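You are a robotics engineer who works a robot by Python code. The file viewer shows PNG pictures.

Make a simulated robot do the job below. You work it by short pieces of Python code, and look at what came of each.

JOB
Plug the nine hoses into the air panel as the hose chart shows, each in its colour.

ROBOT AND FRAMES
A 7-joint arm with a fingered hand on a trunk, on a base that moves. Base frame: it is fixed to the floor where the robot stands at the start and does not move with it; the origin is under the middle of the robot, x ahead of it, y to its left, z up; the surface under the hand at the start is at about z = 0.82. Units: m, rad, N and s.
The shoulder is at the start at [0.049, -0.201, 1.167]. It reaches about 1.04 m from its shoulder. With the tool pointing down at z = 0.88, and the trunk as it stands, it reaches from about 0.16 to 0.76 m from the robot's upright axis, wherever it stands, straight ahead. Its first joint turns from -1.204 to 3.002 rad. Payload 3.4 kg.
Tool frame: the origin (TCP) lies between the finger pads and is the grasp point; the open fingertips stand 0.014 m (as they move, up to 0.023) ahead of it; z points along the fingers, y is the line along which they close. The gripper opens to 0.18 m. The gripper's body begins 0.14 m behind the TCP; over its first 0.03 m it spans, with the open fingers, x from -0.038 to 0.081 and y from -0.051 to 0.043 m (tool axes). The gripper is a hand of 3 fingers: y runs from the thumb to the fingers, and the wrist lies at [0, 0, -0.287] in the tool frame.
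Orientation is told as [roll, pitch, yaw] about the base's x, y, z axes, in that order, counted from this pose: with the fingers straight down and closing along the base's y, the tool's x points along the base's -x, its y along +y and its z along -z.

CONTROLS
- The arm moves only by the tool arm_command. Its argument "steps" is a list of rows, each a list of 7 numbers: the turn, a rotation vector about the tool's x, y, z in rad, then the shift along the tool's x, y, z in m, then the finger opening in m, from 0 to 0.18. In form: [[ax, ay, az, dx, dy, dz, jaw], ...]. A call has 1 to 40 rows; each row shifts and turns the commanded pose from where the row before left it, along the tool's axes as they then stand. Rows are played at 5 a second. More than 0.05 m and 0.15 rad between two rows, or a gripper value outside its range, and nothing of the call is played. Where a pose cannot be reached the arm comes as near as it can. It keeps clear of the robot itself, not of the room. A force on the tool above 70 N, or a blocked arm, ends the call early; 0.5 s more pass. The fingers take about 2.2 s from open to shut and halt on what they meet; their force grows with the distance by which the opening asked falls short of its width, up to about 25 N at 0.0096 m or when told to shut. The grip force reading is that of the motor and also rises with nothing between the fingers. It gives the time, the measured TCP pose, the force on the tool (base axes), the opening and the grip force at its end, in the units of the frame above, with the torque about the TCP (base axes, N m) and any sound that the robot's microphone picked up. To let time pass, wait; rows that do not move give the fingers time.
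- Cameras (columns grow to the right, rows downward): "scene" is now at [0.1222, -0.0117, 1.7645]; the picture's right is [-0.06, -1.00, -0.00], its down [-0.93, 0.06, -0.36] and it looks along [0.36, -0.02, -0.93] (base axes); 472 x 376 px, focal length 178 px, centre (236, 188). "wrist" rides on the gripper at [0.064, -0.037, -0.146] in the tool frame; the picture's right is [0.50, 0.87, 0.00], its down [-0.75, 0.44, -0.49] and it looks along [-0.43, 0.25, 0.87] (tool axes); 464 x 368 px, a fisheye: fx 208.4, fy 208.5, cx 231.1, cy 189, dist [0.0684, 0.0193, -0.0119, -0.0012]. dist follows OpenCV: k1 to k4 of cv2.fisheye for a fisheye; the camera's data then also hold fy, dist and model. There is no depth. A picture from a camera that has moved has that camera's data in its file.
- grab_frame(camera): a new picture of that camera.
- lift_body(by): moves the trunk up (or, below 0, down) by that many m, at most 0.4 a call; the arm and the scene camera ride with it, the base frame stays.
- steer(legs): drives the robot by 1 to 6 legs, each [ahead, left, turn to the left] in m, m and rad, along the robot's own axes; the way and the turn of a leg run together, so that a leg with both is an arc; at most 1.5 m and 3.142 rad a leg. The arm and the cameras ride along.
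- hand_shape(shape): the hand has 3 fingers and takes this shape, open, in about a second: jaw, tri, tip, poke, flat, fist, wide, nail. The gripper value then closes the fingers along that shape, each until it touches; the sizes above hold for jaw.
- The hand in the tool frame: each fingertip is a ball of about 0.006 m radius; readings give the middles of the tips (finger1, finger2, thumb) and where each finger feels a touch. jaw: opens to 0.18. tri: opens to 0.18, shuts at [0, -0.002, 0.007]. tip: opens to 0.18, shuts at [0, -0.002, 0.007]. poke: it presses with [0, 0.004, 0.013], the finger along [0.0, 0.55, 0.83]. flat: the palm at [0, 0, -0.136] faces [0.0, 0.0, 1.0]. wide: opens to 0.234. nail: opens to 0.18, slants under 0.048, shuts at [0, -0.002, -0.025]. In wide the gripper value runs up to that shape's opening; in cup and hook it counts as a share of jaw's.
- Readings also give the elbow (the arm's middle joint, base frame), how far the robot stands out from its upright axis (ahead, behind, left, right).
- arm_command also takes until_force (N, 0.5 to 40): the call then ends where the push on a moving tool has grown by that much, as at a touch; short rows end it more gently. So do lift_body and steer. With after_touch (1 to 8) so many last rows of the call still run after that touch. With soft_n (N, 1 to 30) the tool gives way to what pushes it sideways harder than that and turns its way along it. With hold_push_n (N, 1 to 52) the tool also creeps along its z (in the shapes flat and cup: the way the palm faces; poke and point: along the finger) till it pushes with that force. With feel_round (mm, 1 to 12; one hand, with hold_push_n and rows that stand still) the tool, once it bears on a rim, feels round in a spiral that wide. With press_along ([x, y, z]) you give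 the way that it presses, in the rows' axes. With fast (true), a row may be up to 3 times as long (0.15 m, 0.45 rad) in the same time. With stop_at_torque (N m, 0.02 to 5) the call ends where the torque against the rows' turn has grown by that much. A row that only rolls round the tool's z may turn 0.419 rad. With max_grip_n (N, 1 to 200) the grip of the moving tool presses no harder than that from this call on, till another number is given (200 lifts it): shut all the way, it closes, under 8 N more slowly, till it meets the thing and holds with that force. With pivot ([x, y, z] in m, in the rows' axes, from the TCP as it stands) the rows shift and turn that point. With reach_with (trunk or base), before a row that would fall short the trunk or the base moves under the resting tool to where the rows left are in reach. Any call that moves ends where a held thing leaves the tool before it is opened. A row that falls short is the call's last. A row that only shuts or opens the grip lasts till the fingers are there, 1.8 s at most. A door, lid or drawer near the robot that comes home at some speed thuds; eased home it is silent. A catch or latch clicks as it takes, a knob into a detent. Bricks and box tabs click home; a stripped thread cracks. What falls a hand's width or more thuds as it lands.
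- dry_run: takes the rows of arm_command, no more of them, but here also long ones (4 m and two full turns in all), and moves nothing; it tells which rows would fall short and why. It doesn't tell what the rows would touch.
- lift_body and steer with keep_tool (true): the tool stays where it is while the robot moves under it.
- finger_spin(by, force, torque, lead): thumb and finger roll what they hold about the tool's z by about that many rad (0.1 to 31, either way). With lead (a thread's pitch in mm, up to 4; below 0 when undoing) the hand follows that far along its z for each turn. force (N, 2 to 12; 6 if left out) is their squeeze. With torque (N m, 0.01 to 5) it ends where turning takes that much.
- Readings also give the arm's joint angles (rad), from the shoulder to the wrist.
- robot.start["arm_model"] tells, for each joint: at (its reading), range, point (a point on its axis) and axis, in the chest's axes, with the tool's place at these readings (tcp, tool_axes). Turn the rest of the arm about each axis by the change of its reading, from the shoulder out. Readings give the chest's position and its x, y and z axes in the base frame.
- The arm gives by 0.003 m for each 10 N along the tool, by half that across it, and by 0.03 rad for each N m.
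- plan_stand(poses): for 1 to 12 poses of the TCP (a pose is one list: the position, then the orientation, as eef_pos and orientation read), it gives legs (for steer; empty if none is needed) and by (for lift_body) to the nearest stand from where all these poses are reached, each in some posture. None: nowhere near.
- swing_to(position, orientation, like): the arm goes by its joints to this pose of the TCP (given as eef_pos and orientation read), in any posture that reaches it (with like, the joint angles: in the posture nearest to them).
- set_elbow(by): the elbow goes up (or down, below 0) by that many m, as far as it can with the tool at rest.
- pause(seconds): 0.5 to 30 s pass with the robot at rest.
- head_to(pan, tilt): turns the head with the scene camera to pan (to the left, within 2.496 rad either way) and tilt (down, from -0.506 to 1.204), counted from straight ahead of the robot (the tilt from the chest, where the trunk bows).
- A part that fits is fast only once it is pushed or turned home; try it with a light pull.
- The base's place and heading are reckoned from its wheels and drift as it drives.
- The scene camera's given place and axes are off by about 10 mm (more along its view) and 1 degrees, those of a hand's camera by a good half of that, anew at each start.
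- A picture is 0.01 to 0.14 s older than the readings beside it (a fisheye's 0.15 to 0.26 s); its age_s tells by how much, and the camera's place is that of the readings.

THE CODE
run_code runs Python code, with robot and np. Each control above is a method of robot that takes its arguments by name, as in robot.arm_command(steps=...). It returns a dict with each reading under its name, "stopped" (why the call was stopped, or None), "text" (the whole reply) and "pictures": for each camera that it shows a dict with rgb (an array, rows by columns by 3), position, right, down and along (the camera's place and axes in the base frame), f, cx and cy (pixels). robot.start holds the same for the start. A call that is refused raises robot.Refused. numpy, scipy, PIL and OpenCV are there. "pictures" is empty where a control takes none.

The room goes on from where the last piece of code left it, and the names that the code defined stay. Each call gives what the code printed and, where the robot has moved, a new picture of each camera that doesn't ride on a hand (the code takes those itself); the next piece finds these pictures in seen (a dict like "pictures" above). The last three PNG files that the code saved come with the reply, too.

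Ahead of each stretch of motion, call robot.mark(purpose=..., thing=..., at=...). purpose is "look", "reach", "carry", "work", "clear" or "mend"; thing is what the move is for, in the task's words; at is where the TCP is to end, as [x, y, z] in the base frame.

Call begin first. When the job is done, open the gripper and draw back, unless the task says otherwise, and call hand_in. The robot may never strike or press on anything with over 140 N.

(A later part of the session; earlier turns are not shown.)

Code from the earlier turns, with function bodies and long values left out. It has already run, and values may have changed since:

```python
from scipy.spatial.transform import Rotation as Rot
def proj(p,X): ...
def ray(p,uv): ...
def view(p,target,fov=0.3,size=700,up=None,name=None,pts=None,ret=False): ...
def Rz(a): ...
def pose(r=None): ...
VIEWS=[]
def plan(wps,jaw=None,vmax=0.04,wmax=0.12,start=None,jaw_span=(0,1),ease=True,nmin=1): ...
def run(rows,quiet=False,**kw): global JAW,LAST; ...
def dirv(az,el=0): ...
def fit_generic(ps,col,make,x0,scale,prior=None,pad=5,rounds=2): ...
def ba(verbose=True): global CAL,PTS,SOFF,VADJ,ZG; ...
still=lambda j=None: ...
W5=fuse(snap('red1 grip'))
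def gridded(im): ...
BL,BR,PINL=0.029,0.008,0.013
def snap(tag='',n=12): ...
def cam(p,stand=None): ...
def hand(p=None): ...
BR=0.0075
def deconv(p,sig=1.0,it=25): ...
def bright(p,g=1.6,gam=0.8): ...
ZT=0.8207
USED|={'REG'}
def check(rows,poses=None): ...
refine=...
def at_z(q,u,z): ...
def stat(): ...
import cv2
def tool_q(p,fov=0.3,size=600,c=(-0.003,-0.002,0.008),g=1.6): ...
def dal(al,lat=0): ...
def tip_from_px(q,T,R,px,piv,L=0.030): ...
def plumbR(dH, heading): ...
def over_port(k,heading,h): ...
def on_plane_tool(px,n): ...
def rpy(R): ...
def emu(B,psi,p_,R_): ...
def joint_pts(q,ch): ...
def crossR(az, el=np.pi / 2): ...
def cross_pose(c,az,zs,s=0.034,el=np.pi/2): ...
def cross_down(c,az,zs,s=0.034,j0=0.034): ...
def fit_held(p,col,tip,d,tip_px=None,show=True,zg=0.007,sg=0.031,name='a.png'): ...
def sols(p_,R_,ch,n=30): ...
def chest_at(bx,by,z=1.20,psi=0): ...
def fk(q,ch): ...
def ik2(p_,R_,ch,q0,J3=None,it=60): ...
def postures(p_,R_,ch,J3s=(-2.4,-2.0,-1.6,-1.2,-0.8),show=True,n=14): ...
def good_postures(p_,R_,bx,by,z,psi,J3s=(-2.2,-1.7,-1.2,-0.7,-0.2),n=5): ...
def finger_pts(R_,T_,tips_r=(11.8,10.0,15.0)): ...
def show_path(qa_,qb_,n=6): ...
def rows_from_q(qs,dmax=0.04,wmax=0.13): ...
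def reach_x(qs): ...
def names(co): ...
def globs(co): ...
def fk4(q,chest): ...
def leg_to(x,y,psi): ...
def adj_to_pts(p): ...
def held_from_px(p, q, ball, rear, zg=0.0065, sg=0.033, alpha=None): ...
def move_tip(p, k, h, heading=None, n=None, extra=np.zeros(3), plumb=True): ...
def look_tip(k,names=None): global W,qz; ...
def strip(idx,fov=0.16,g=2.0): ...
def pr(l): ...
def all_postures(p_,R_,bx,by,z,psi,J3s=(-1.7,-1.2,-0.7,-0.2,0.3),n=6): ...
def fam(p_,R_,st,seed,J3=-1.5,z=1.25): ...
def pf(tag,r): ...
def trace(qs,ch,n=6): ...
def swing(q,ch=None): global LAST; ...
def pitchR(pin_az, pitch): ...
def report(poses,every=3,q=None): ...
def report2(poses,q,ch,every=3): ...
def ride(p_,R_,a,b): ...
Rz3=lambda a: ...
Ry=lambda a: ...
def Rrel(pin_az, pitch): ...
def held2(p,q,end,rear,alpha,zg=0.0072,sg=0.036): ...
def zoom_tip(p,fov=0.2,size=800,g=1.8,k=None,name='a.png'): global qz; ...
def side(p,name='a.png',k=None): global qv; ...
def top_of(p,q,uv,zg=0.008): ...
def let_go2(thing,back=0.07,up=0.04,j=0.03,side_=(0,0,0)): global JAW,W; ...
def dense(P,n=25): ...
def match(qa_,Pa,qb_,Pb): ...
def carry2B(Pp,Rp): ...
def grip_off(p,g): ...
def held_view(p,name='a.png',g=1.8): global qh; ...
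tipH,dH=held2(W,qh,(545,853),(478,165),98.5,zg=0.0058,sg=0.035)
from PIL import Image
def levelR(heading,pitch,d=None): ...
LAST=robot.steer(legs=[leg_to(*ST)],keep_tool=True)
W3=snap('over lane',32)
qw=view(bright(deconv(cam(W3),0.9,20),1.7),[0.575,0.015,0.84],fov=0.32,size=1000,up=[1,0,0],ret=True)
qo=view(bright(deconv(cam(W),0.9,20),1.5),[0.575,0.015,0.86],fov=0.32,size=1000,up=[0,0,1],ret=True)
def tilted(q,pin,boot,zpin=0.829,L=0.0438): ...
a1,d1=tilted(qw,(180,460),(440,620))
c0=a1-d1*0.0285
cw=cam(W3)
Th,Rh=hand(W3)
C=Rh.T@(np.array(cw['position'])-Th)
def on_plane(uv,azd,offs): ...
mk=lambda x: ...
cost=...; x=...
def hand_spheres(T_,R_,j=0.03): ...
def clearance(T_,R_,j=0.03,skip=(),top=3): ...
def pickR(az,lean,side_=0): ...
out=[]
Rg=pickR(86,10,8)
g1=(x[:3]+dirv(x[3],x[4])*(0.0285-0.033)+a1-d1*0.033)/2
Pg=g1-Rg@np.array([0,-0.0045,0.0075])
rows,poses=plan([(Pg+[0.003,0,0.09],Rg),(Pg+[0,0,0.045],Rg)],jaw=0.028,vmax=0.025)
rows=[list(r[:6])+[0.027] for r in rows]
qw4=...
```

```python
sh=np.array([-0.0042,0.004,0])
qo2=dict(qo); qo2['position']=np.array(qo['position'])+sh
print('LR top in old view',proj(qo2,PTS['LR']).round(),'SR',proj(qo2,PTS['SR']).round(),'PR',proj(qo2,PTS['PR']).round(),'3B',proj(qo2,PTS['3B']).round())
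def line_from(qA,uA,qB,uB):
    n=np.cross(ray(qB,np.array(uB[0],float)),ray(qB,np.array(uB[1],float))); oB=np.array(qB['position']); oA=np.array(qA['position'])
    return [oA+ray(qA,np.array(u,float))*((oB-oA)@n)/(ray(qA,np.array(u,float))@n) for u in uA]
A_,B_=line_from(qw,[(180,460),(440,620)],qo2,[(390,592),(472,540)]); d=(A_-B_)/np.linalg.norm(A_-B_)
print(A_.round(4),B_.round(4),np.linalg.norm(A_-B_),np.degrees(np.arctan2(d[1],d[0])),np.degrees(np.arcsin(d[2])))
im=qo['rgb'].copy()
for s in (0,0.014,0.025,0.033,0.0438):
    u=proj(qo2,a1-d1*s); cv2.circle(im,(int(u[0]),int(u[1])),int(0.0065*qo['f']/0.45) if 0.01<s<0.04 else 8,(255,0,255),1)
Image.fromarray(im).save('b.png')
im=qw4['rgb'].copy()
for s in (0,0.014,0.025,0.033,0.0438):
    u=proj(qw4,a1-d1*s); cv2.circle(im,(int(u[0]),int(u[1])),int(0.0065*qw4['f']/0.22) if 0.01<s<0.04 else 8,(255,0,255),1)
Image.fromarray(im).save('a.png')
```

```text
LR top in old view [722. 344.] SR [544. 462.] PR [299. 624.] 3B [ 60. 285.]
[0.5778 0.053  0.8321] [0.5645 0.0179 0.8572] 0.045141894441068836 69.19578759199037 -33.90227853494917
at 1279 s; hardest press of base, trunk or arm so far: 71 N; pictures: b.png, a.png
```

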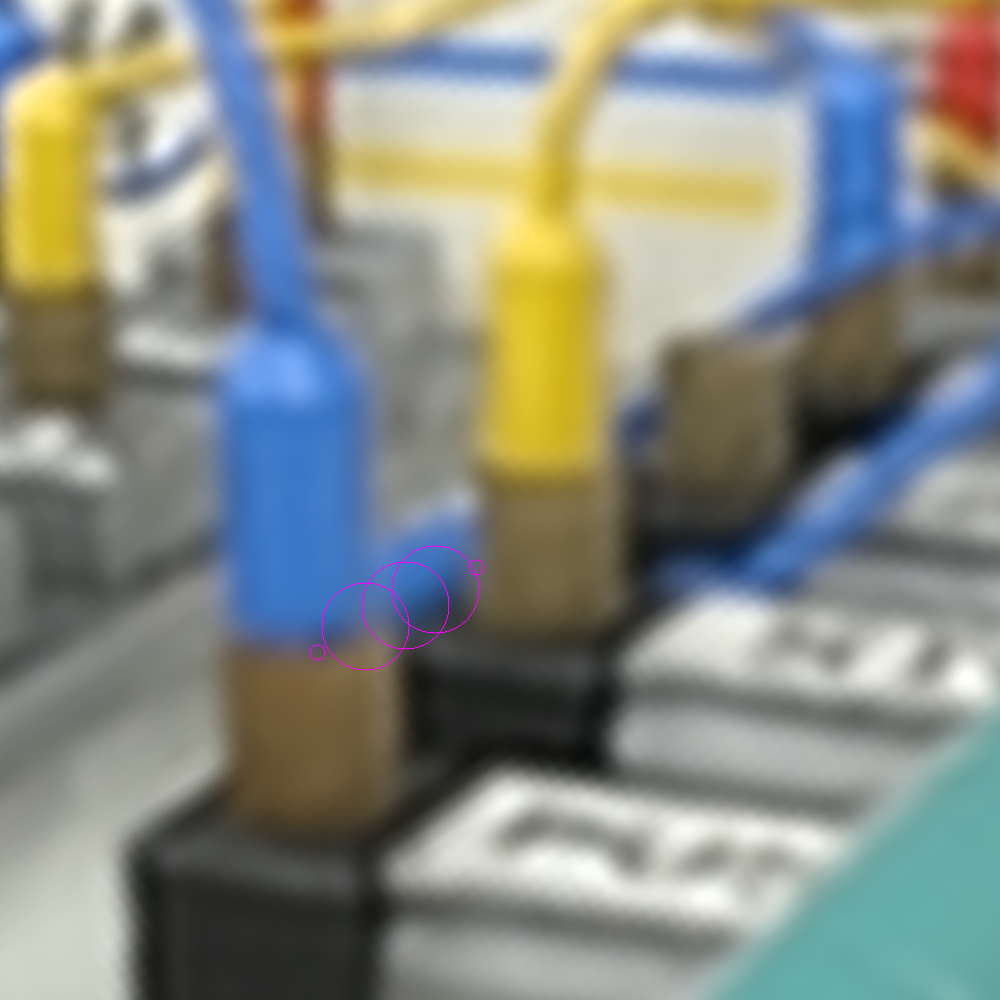

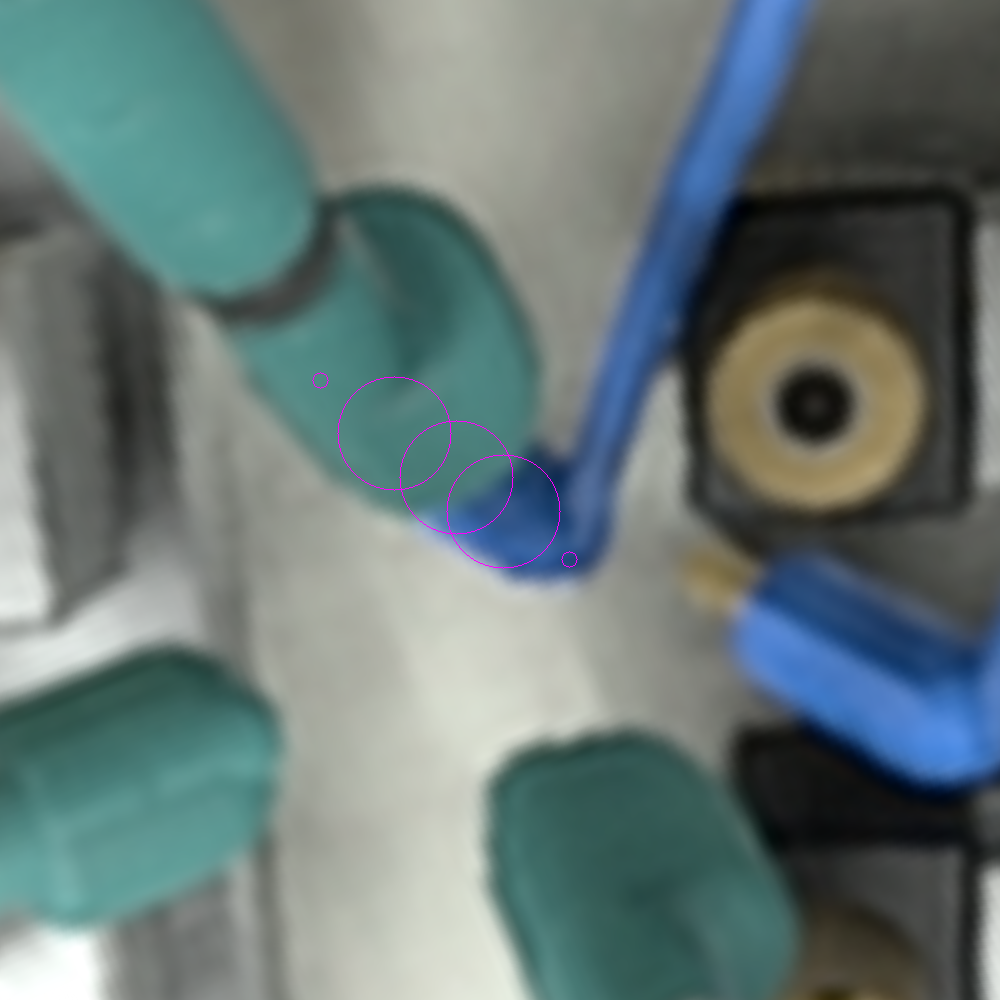

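```python
a1b=0.35*a1+0.65*A_; b1b=0.35*(a1-d1*0.0438)+0.65*B_; d1b=(a1b-b1b)/np.linalg.norm(a1b-b1b)
g1=b1b+d1b*(0.0438-0.033); print(g1)
Rg=pickR(85,12,8); Pg=g1-Rg@np.array([0,-0.004,0.005]); print(Pg,clearance(Pg,Rg,0.027,top=4),'plug in tool',(Rg.T@d1b).round(2))
rows,poses=plan([(Pg+[0,0,0.015],Rg),(Pg,Rg)],jaw=0.027,vmax=0.012)
if check(rows,poses):
    run(rows+[still(0.027)]*2,quiet=True,until_force=3); stat()
    W5=snap('down B1',24); refine(W5,['LR'],search=0.003)
    qa5=tool_q(W5); qb5=tool_q(VIEWS[441]); qc5=tool_q(VIEWS[442])
    Image.fromarray(np.hstack([gridded(qa5['rgb']),gridded(qb5['rgb']),gridded(qc5['rgb'])])).save('a.png')
    Image.fromarray(np.clip(bright(W5,1.3)['rgb'],0,255).astype(np.uint8)).resize((1160,920),Image.BICUBIC).save('b.png')
```

```text
[0.56747084 0.02680615 0.8494428 ]
[0.56429351 0.02812766 0.85484264] [(4.6, 'cylS', 'f1d'), (6.5, 'valve3', 'f2d'), (9.2, 'valve2', 'f2d'), (9.3, 'SR', 'f1d')] plug in tool [-0.89 -0.31  0.33]
6 every row is in reach | model: end [ 1.53 -0.07 -1.75  1.23  1.65 -1.61 -1.77] err 0.0000
None w 0.0274 0.3 F [-0.3, -0.44, -0.07] [[0.0168, 0.0103, 0.0067], [-0.0169, 0.0098, 0.0065], [0.0001, -0.0202, 0.0074]] touch None pinch [0.5629 0.0276 0.848 ] None
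ports ['LR'] adj [ 0.6 -0.3 -0.1 -0.2 -0.3  0. ] rms px 0.03
Traceback (most recent call last):
  File "code628", line 9, in <module>
    Image.fromarray(np.hstack([gridded(qa5['rgb']),gridded(qb5['rgb']),gridded(qc5['rgb'])])).save('a.png')
                                       ~~~^^^^^^^
TypeError: tuple indices must be integers or slices, not str
at 1281 s; hardest press of base, trunk or arm so far: 71 N; pictures: scene
```

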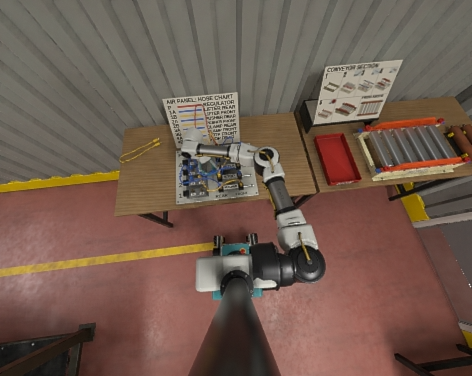

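```python
Image.fromarray(np.hstack([gridded(t[0]['rgb']) for t in (qa5,qb5,qc5)])).save('a.png')
Image.fromarray(np.clip(bright(W5,1.3)['rgb'],0,255).astype(np.uint8)).resize((1160,920),Image.BICUBIC).save('b.png')
```

```text
at 1281 s; hardest press of base, trunk or arm so far: 71 N; pictures: a.png, b.png
```

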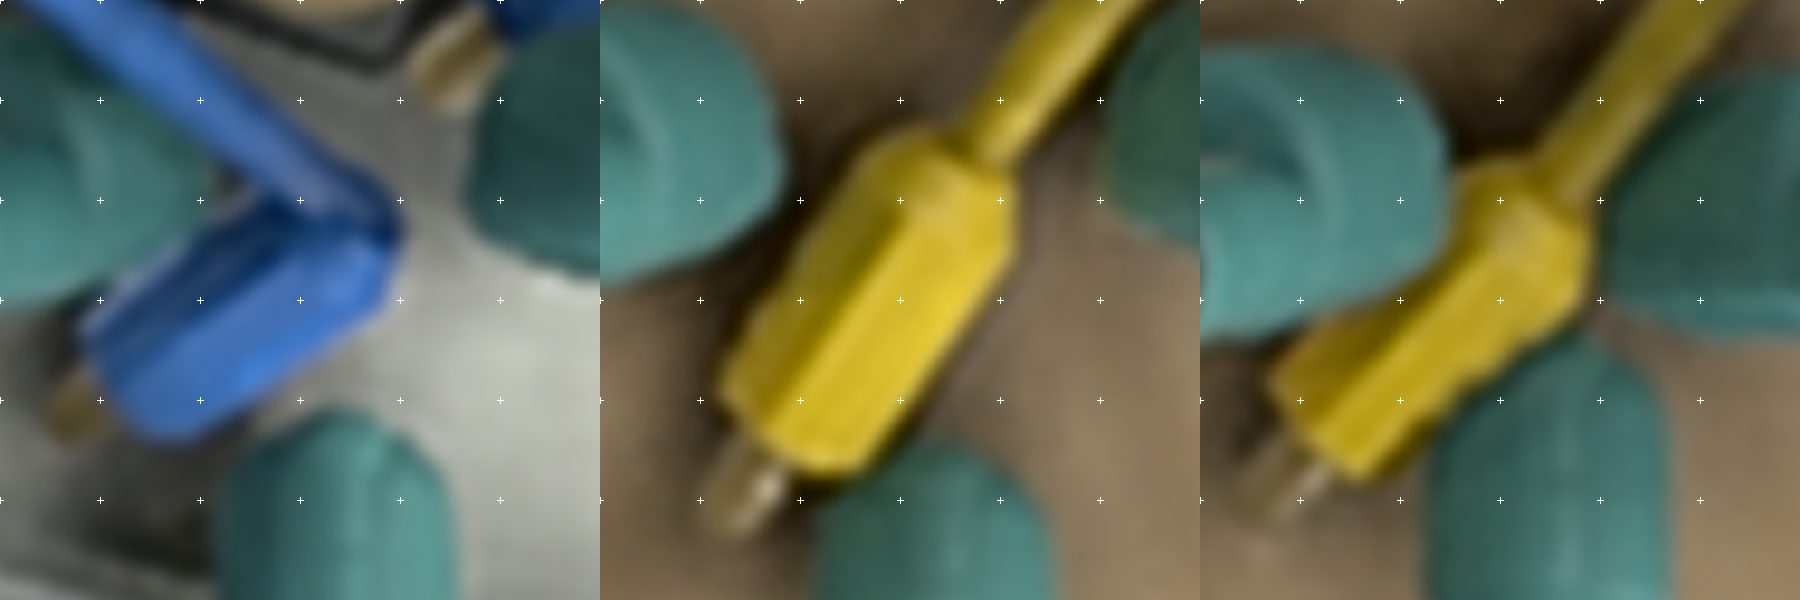

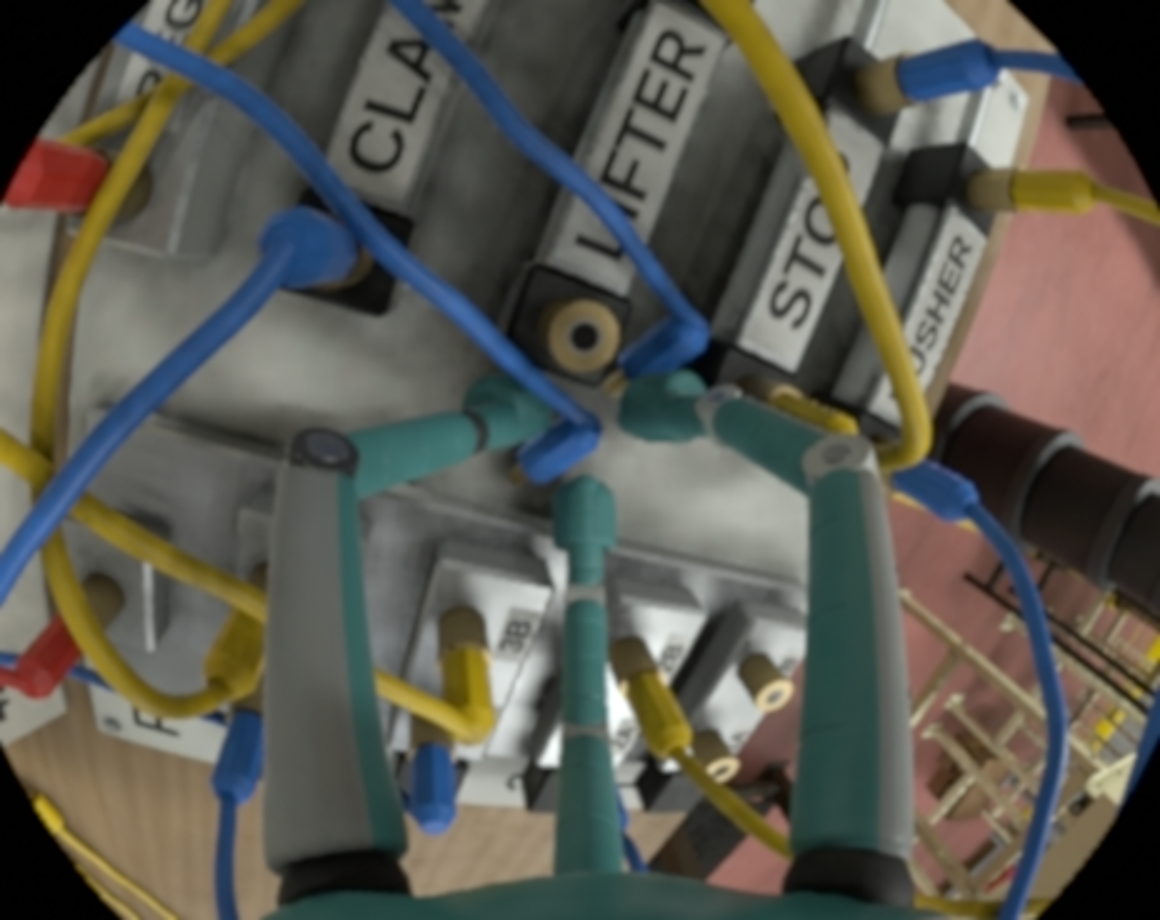

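```python
Th,Rh=hand(W5)
for zp in (0.829,0.831):
    a,d=tilted(qa5[0],(68,408),(358,218),zpin=zp)
    print(' grip pt in tool',(Rh.T@(a-d*0.033-Th)*1000).round(1),'boot',(Rh.T@(a-d*0.0438-Th)*1000).round(1),'dir',(Rh.T@d).round(2))
Tb,Rb=hand(VIEWS[441]); a,d=tilted(qb5[0],(135,505),(375,160),zpin=ZT+0.007)
print('ref down',(Rb.T@(a-d*0.033-Tb)*1000).round(1),(Rb.T@d).round(2), np.linalg.norm(at_z(qb5[0],np.array([135,505.]),ZT+0.007)-at_z(qb5[0],np.array([375,160.]),ZT+0.007)))
Tc,Rc=hand(VIEWS[442]); a=at_z(qc5[0],np.array([55,490.]),ZT+0.007); b=at_z(qc5[0],np.array([360,200.]),ZT+0.007)
print('ref closed pin',(Rc.T@(a-Tc)*1000).round(1),'boot',(Rc.T@(b-Tc)*1000).round(1),np.linalg.norm(a-b))
```

```text
pin [0.5767 0.0517 0.829 ] boot [0.5672 0.018  0.8554] az 74.3 dip 37.0 err 0.0
 grip pt in tool [-0.3 -5.8  5.3] boot [ 9.3 -3.3  1. ] dir [-0.89 -0.23  0.4 ]
pin [0.5772 0.051  0.831 ] boot [0.5681 0.0176 0.8578] az 74.7 dip 37.7 err 0.0
 grip pt in tool [ 0.6 -6.3  3. ] boot [10.2 -3.9 -1.4] dir [-0.88 -0.23  0.41]
pin [0.5744 0.3636 0.8277] boot [0.5409 0.3357 0.8323] az 39.7 dip 6.0 err 0.0
ref down [ 3.4 -4.6  3.4] [-0.99 -0.01  0.1 ] 0.04205597455833294
ref closed pin [-32.1 -12.2   7.4] boot [ 8.5 -2.5  7.4] 0.04176820106329006
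at 1281 s; hardest press of base, trunk or arm so far: 71 N; pictures: none, as the robot has not moved
```

```python
T,R=pose()
rows=[[0,0,0,0.0004,-0.0008,0,0.022],[0,0,0,0.0003,-0.0006,0,0.017],[0,0,0,0,0,0,0.013],[0,0,0,0,0,0,0.009]]+[[0,0,0,0,0,0,0.009]]*2
run(rows,quiet=True,max_grip_n=10); stat()
W6=snap('closed B1',24); refine(W6,['LR'],search=0.003)
qa6=tool_q(W6)
Image.fromarray(np.hstack([gridded(t[0]['rgb']) for t in (qa5,qa6,qc5)])).save('a.png')
```

```text
None w 0.0196 9.2 F [-0.03, -0.43, -0.07] [[0.0097, 0.0073, 0.006], [-0.0099, 0.0057, 0.0065], [-0.0004, -0.0153, 0.0062]] touch [[0.0067, 0.0051, 0.0058], [-0.0084, 0.002, 0.0058], [-0.0009, -0.0106, 0.006]] pinch [0.5653 0.027  0.8482] None
ports ['LR'] adj [ 0.5 -0.  -0.1 -0.  -0.3 -0. ] rms px 0.02
at 1283 s; hardest press of base, trunk or arm so far: 71 N; pictures: scene, a.png
```

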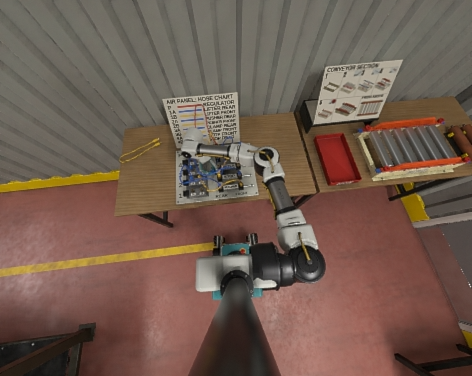

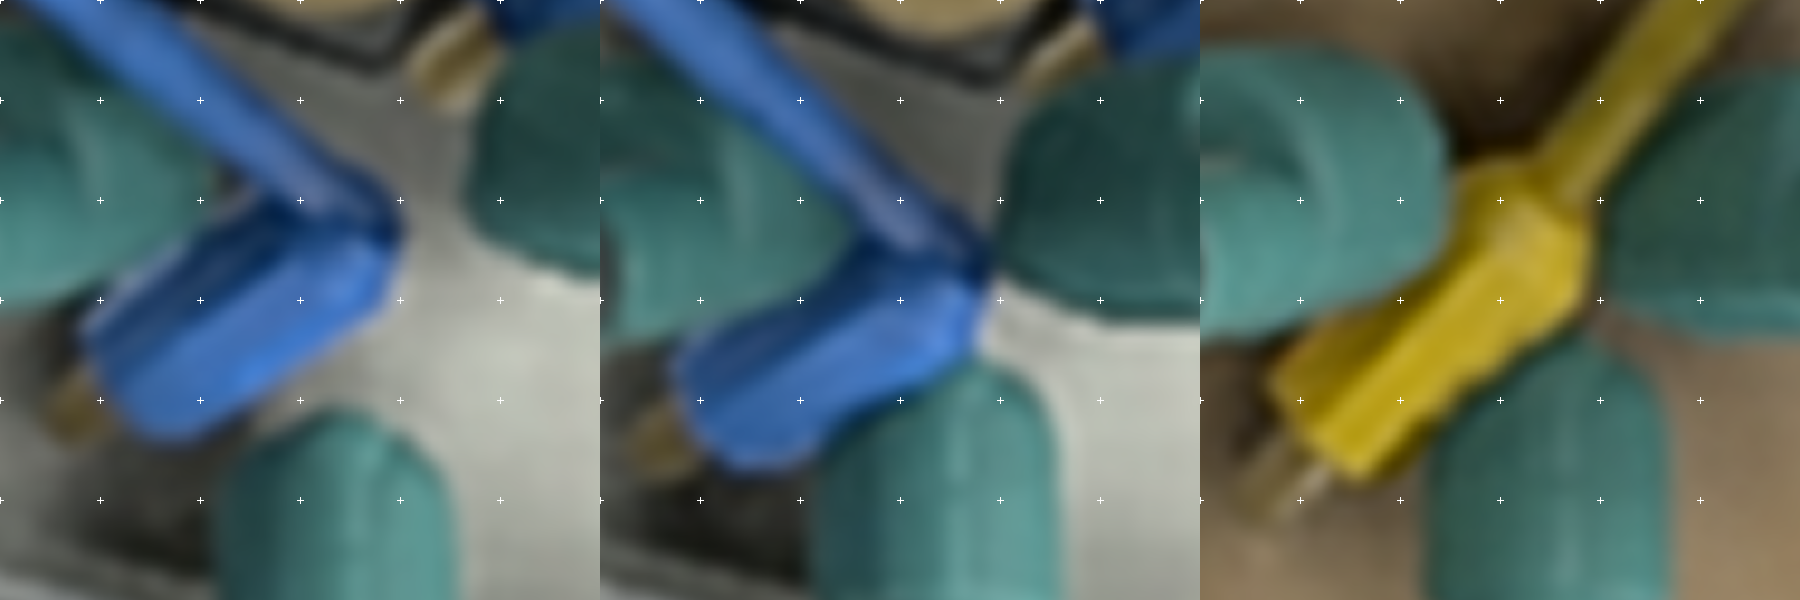

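```python
for i in range(415,452):
    v=VIEWS[i]
    if v['tag'].startswith(('closed','back','carry','over 2B','over PF')): print(i,v['tag'],(v['tips']*1000).round(1).tolist(),None if v['touch'] is None else (np.array(v['touch'],dtype=object)).tolist())
Th,Rh=hand(W6)
a,d=tilted(qa6[0],(50,445),(345,255),zpin=0.8295)
print('pin in tool',(Rh.T@(a-Th)*1000).round(1),' grip pt',(Rh.T@(a-d*0.033-Th)*1000).round(1),'boot',(Rh.T@(a-d*0.0438-Th)*1000).round(1),'dir',(Rh.T@d).round(2))
tipH=Rh.T@(a-Th); dH=Rh.T@d
```

```text
425 closed Y [[8.6, 5.8, 5.1], [-8.2, 5.7, 4.7], [0.1, -16.5, 6.3]] [[0.0087, 0.0012, 0.0042], [-0.0077, 0.0011, 0.0037], [-0.0001, -0.0134, 0.0074]]
427 back Y [[9.4, 4.5, 5.0], [-7.5, 5.3, 4.5], [0.2, -17.3, 6.3]] [[0.0091, 0.0017, 0.0034], [-0.0078, -0.0005, 0.0044], [-0.0002, -0.0141, 0.0067]]
429 over 2B [[6.2, 6.0, 4.8], [-2.2, 8.2, 5.1], [-0.1, -15.9, 6.6]] [[0.0037, 0.0041, 0.0055], [-0.0019, 0.0057, 0.0053], [0.001, -0.0122, 0.0065]]
430 over 2B [[6.2, 6.0, 4.8], [-2.2, 8.2, 5.1], [-0.1, -15.9, 6.6]] [[0.0037, 0.0041, 0.0055], [-0.0019, 0.0057, 0.0053], [0.001, -0.0122, 0.0065]]
431 over 2B [[6.1, 6.7, 4.8], [-2.2, 8.2, 5.1], [-0.1, -15.7, 7.3]] [[0.0029, 0.0046, 0.0048], [-0.0017, 0.0047, 0.0058], [0.0006, -0.013, 0.006]]
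442 closed Y [[10.1, 6.9, 5.0], [-7.8, 6.0, 4.7], [-0.1, -15.4, 5.9]] [[0.0073, 0.0034, 0.0041], [-0.0075, 0.0011, 0.0049], [-0.0009, -0.0124, 0.0058]]
443 back Y2 [[7.8, 7.6, 5.4], [-7.2, 6.3, 5.2], [-0.1, -15.4, 5.9]] [[0.0057, 0.0053, 0.0065], [-0.0058, 0.002, 0.0048], [-0.0008, -0.0118, 0.0059]]
444 carry [[6.7, 7.2, 3.9], [-7.2, 6.3, 5.2], [-0.1, -15.4, 5.9]] [[0.0056, 0.0052, 0.0051], [-0.0058, 0.003, 0.0046], [-0.001, -0.0127, 0.0062]]
445 over PF [[6.7, 7.2, 3.9], [-8.2, 5.7, 5.2], [0.0, -15.4, 5.8]] [[0.0031, 0.004, 0.0059], [-0.0079, 0.0026, 0.0055], [-0.001, -0.0102, 0.0057]]
446 over PF [[6.7, 7.2, 3.9], [-8.2, 5.7, 5.2], [-0.1, -16.0, 5.4]] [[0.0029, 0.004, 0.0059], [-0.007, 0.002, 0.0055], [-0.0014, -0.0117, 0.006]]
pin [0.5785 0.0551 0.8295] boot [0.5681 0.0209 0.8547] az 73.1 dip 35.1 err 0.0
pin in tool [-33.6 -13.3  17. ]  grip pt [-3.9 -5.2  5. ] boot [ 5.8 -2.5  1. ] dir [-0.9  -0.25  0.37]
at 1283 s; hardest press of base, trunk or arm so far: 71 N; pictures: none, as the robot has not moved
```

```python
run([[0,0,0,0,0,0,0.021],[0,0,0,0,0,0,0.026],[0,0,0,-0.002,-0.0005,0.0007,0.026],[0,0,0,-0.002,-0.0005,0.0007,0.026],[0,0,0,0,0,0,0.026]],quiet=True); stat()
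W7=snap('down B1',24); refine(W7,['LR'],search=0.003)
qa7=tool_q(W7)
Image.fromarray(np.hstack([gridded(t[0]['rgb']) for t in (qa5,qa7,qb5)])).save('a.png')
```

```text
None w 0.0262 0.0 F [0.2, -0.5, -0.2] [[0.0176, 0.0103, 0.0064], [-0.0165, 0.0099, 0.0064], [0.0003, -0.0191, 0.0065]] touch [None, [-0.0406, 0.0178, -0.016], None] pinch [0.5647 0.0308 0.8465] None
ports ['LR'] adj [ 1.2 -1.5 -0.2 -0.5 -0.5  0.1] rms px 0.05
at 1285 s; hardest press of base, trunk or arm so far: 71 N; pictures: scene, a.png
```

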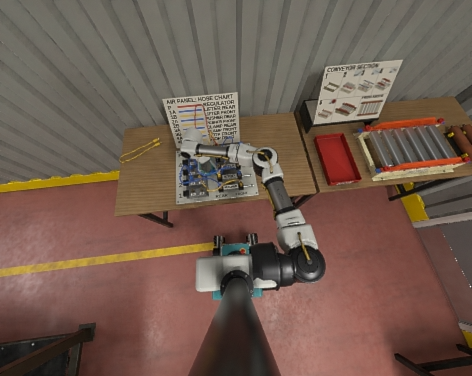

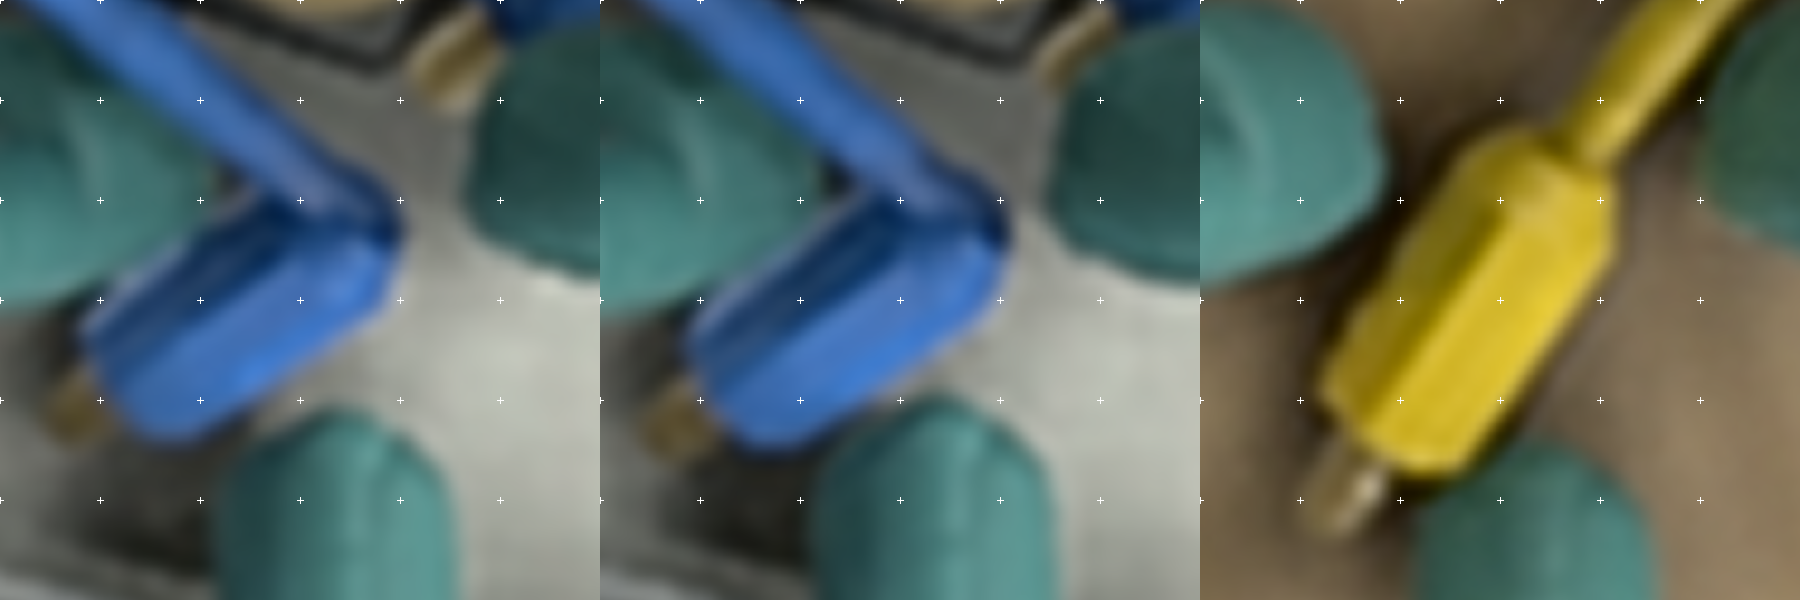

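```python
run([[0,0,0,0,0,0,0.023]]+[[0,0,0,0,0,0,0.023]],quiet=True) if False else None
T,R=pose(); Rn=Rot.from_rotvec(dirv(np.radians(85+90))*np.radians(-4)).as_matrix()@R
print('z before',R[:,2].round(3),'after',Rn[:,2].round(3))
g=T+R@np.array([0,-0.0045,0.006])+R@np.array([-0.003,0,0.0005])
Tn=g-Rn@np.array([0,-0.0045,0.006]); print(clearance(T,R,0.026),clearance(Tn,Rn,0.023))
rows,poses=plan([(Tn,Rn)],jaw=0.023,vmax=0.002,wmax=0.03,ease=False); print(np.round(rows,4))
```

```text
z before [-0.149 -0.199 -0.969] after [-0.143 -0.131 -0.981]
[(4.6, 'valve3', 'f2d'), (5.6, 'cylS', 'f1d'), (8.1, 'valve2', 'f2d')] [(4.2, 'valve3', 'f2d'), (6.5, 'cylS', 'f1d'), (8.7, 'valve2', 'f2d')]
[[ 0.0008 -0.0231 -0.0031 -0.0008  0.      0.0002  0.025 ]
 [ 0.0008 -0.0231 -0.0031 -0.0008  0.      0.0002  0.024 ]
 [ 0.0008 -0.0231 -0.0031 -0.0008 -0.      0.0002  0.023 ]]
at 1285 s; hardest press of base, trunk or arm so far: 71 N; pictures: none, as the robot has not moved
```

```python
Rn=Rz(np.radians(3))@Rn; Tn=g-Rn@np.array([0,-0.0045,0.006]); print(clearance(Tn,Rn,0.023))
rows,poses=plan([(Tn,Rn)],jaw=0.023,vmax=0.002,wmax=0.03,ease=False)
rows=[list(r[:6])+[0.023] for r in rows]
run(rows+[[0,0,0,0,0,0,0.023]]+[[0,0,0,0,0,0,j] for j in (0.018,0.013,0.009,0.009,0.009)],quiet=True,max_grip_n=10); stat()
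W8=snap('closed B1',24); refine(W8,['LR'],search=0.003)
qa8=tool_q(W8)
Image.fromarray(np.hstack([gridded(t[0]['rgb']) for t in (qa6,qa8,qc5)])).save('a.png')
```

```text
[(5.8, 'valve3', 'f2d'), (7.3, 'cylS', 'f1d'), (7.7, 'valve2', 'f2d')]
None w 0.0176 9.9 F [0.17, -0.03, -0.16] [[0.01, 0.0075, 0.0065], [-0.0105, 0.0078, 0.0055], [-0.0002, -0.0129, 0.0058]] touch [[0.0064, 0.0052, 0.0071], [-0.0077, 0.0038, 0.0051], [-0.0013, -0.0094, 0.006]] pinch [0.5652 0.0337 0.8444] None
ports ['LR'] adj [ 1.2 -0.  -0.2 -0.  -0.5 -0. ] rms px 0.04
at 1287 s; hardest press of base, trunk or arm so far: 71 N; pictures: scene, a.png
```

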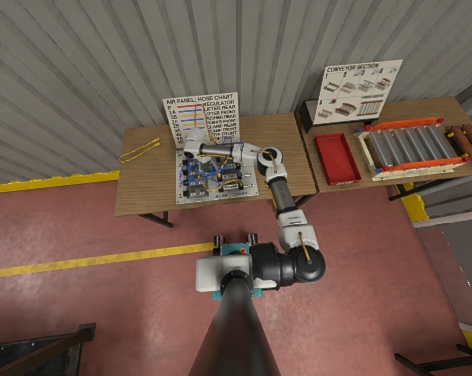

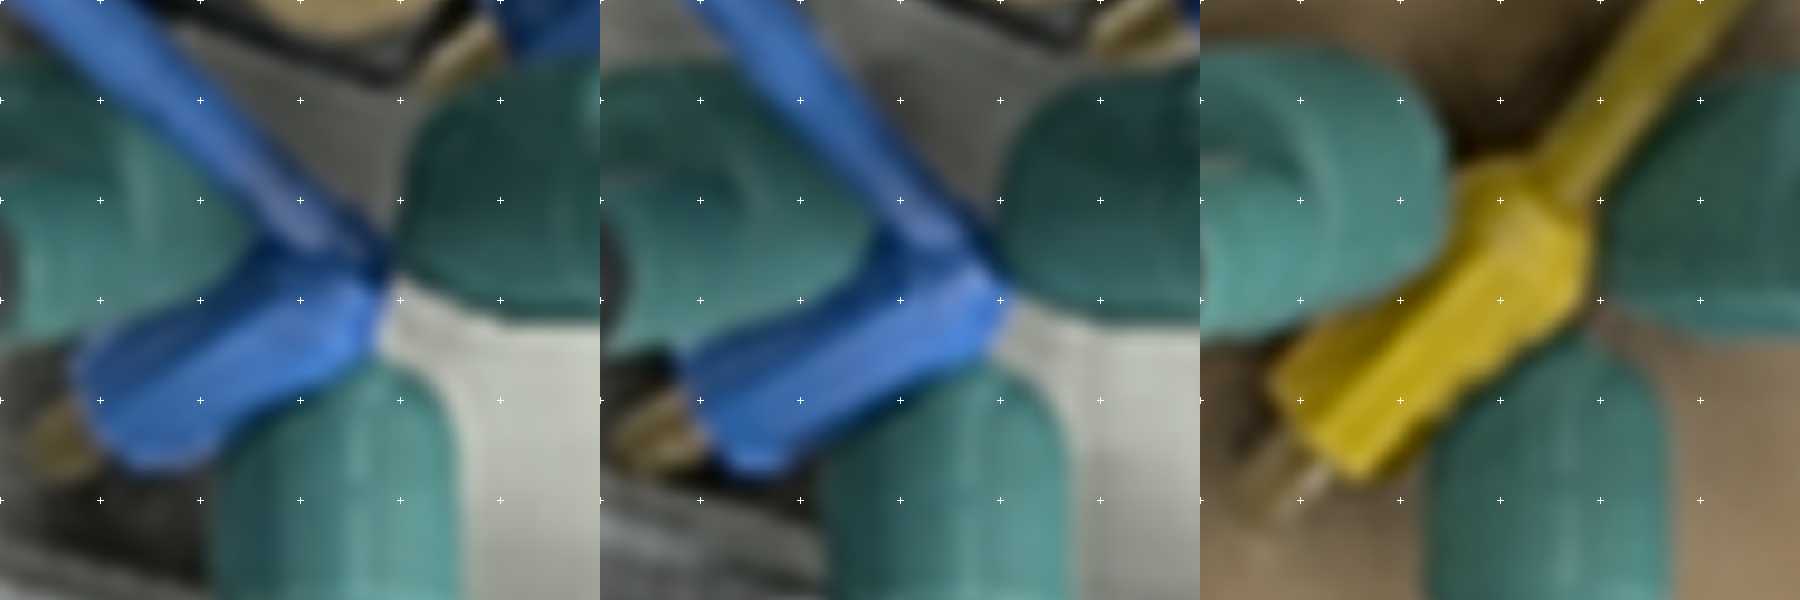

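```python
robot.mark(purpose='carry',thing='blue hose plug for LIFTER REAR',at=[0.595,-0.02,0.905])
T,R=pose()
rows,poses=plan([(T+[0.001,-0.001,0.025],R),(T+[0.004,-0.004,0.075],R)],vmax=0.018)
if check(rows,poses):
    run(rows+[still()]*2,quiet=True); stat()
    W9=snap('lifted B1',24); refine(W9,['LR','LF'],search=0.003)
    qa9=tool_q(W9)
    Image.fromarray(np.hstack([gridded(t[0]['rgb']) for t in (qa8,qa9)])).save('a.png')
    Image.fromarray(np.clip(bright(W9,1.3)['rgb'],0,255).astype(np.uint8)).resize((1160,920),Image.BICUBIC).save('b.png')
```

```text
7 every row is in reach | model: end [ 1.63 -0.01 -1.69  1.32  1.73 -1.63 -1.8 ] err 0.0000
None w 0.0168 10.1 F [0.1, -0.26, -0.09] [[0.0088, 0.0068, 0.0061], [-0.0105, 0.0078, 0.0055], [-0.0002, -0.0129, 0.0058]] touch [[0.0057, 0.005, 0.0065], [-0.0084, 0.0039, 0.0059], [-0.001, -0.0088, 0.0062]] pinch [0.5706 0.0297 0.9181] None
ports ['LR'] adj [ 0.9  0.1 -0.1  0.1 -0.7 -0.1] rms px 0.05
at 1289 s; hardest press of base, trunk or arm so far: 71 N; pictures: scene, a.png, b.png
```

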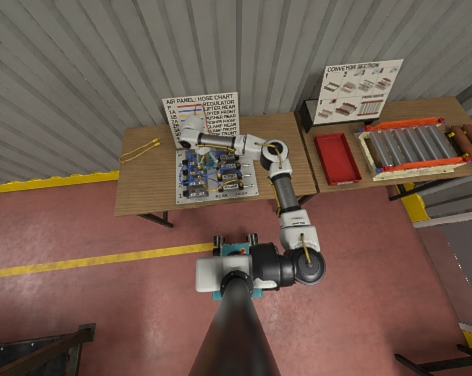

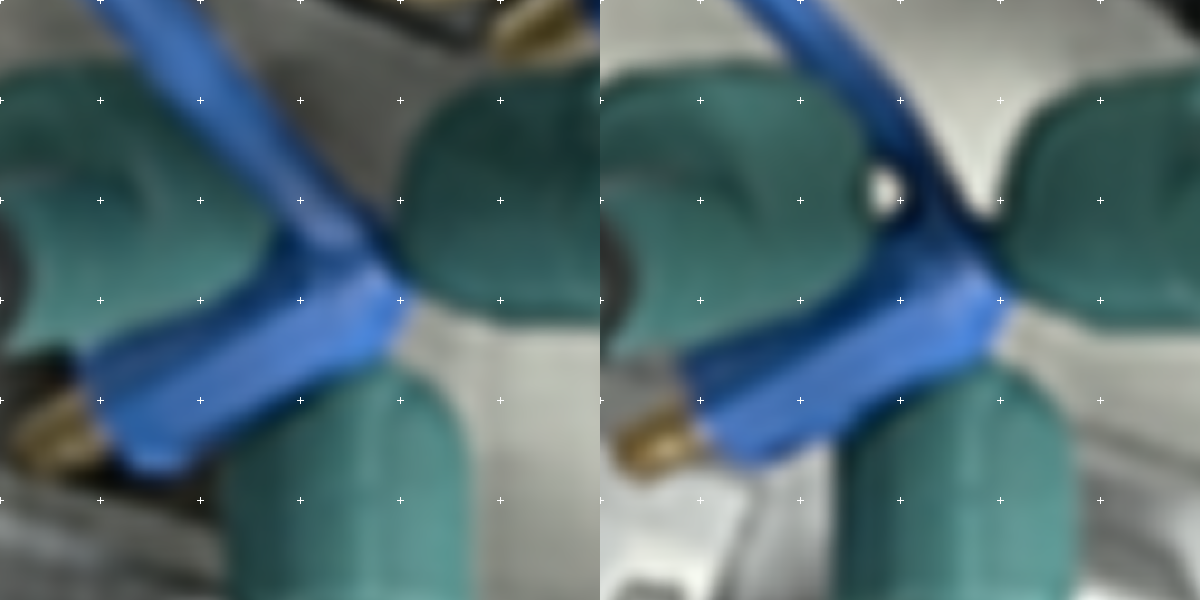

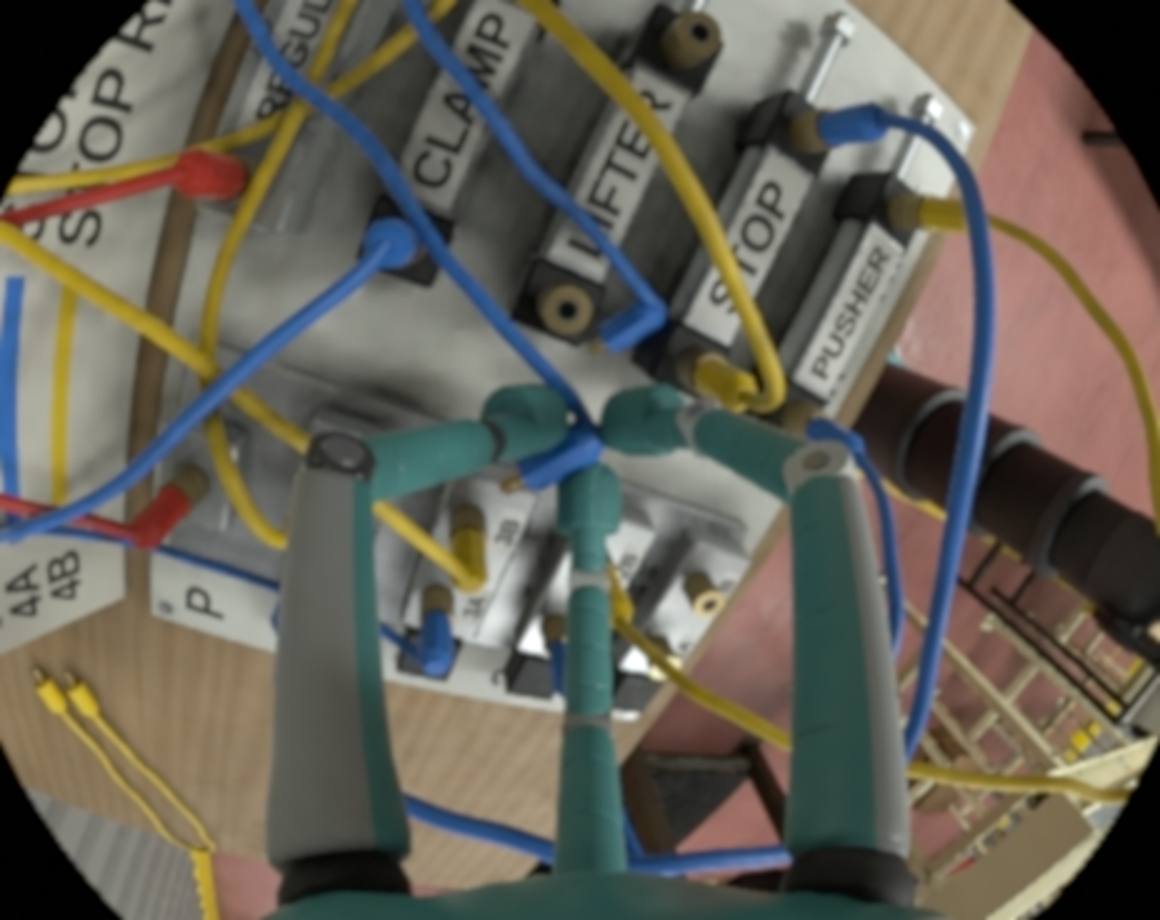

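```python
for al in (68,74,80): held2(W9,qa9[0],(32,452),(345,245),al,zg=0.006,sg=0.034)
tipH,dH=held2(W9,qa9[0],(32,452),(345,245),74,zg=0.006,sg=0.034)
held_view(W9)
```

```text
tip [-36.2 -14.3  18.7] az -165.3 len 47.8 tip-port [-6.3 69.5 17.2] dir [ 0.187  0.828 -0.528]
tip [-34.2 -14.8  15.4] az -162.7 len 43.4 tip-port [-5.3 67.9 20.7] dir [ 0.251  0.862 -0.441]
tip [-32.1 -15.3  11.9] az -160.3 len 40.1 tip-port [-4.3 66.4 24.3] dir [ 0.312  0.884 -0.349]
tip [-34.2 -14.8  15.4] az -162.7 len 43.4 tip-port [-5.3 67.9 20.7] dir [ 0.251  0.862 -0.441]
model tip px [500. 741.] top px [500. 181.]
at 1289 s; hardest press of base, trunk or arm so far: 71 N; pictures: a.png
```

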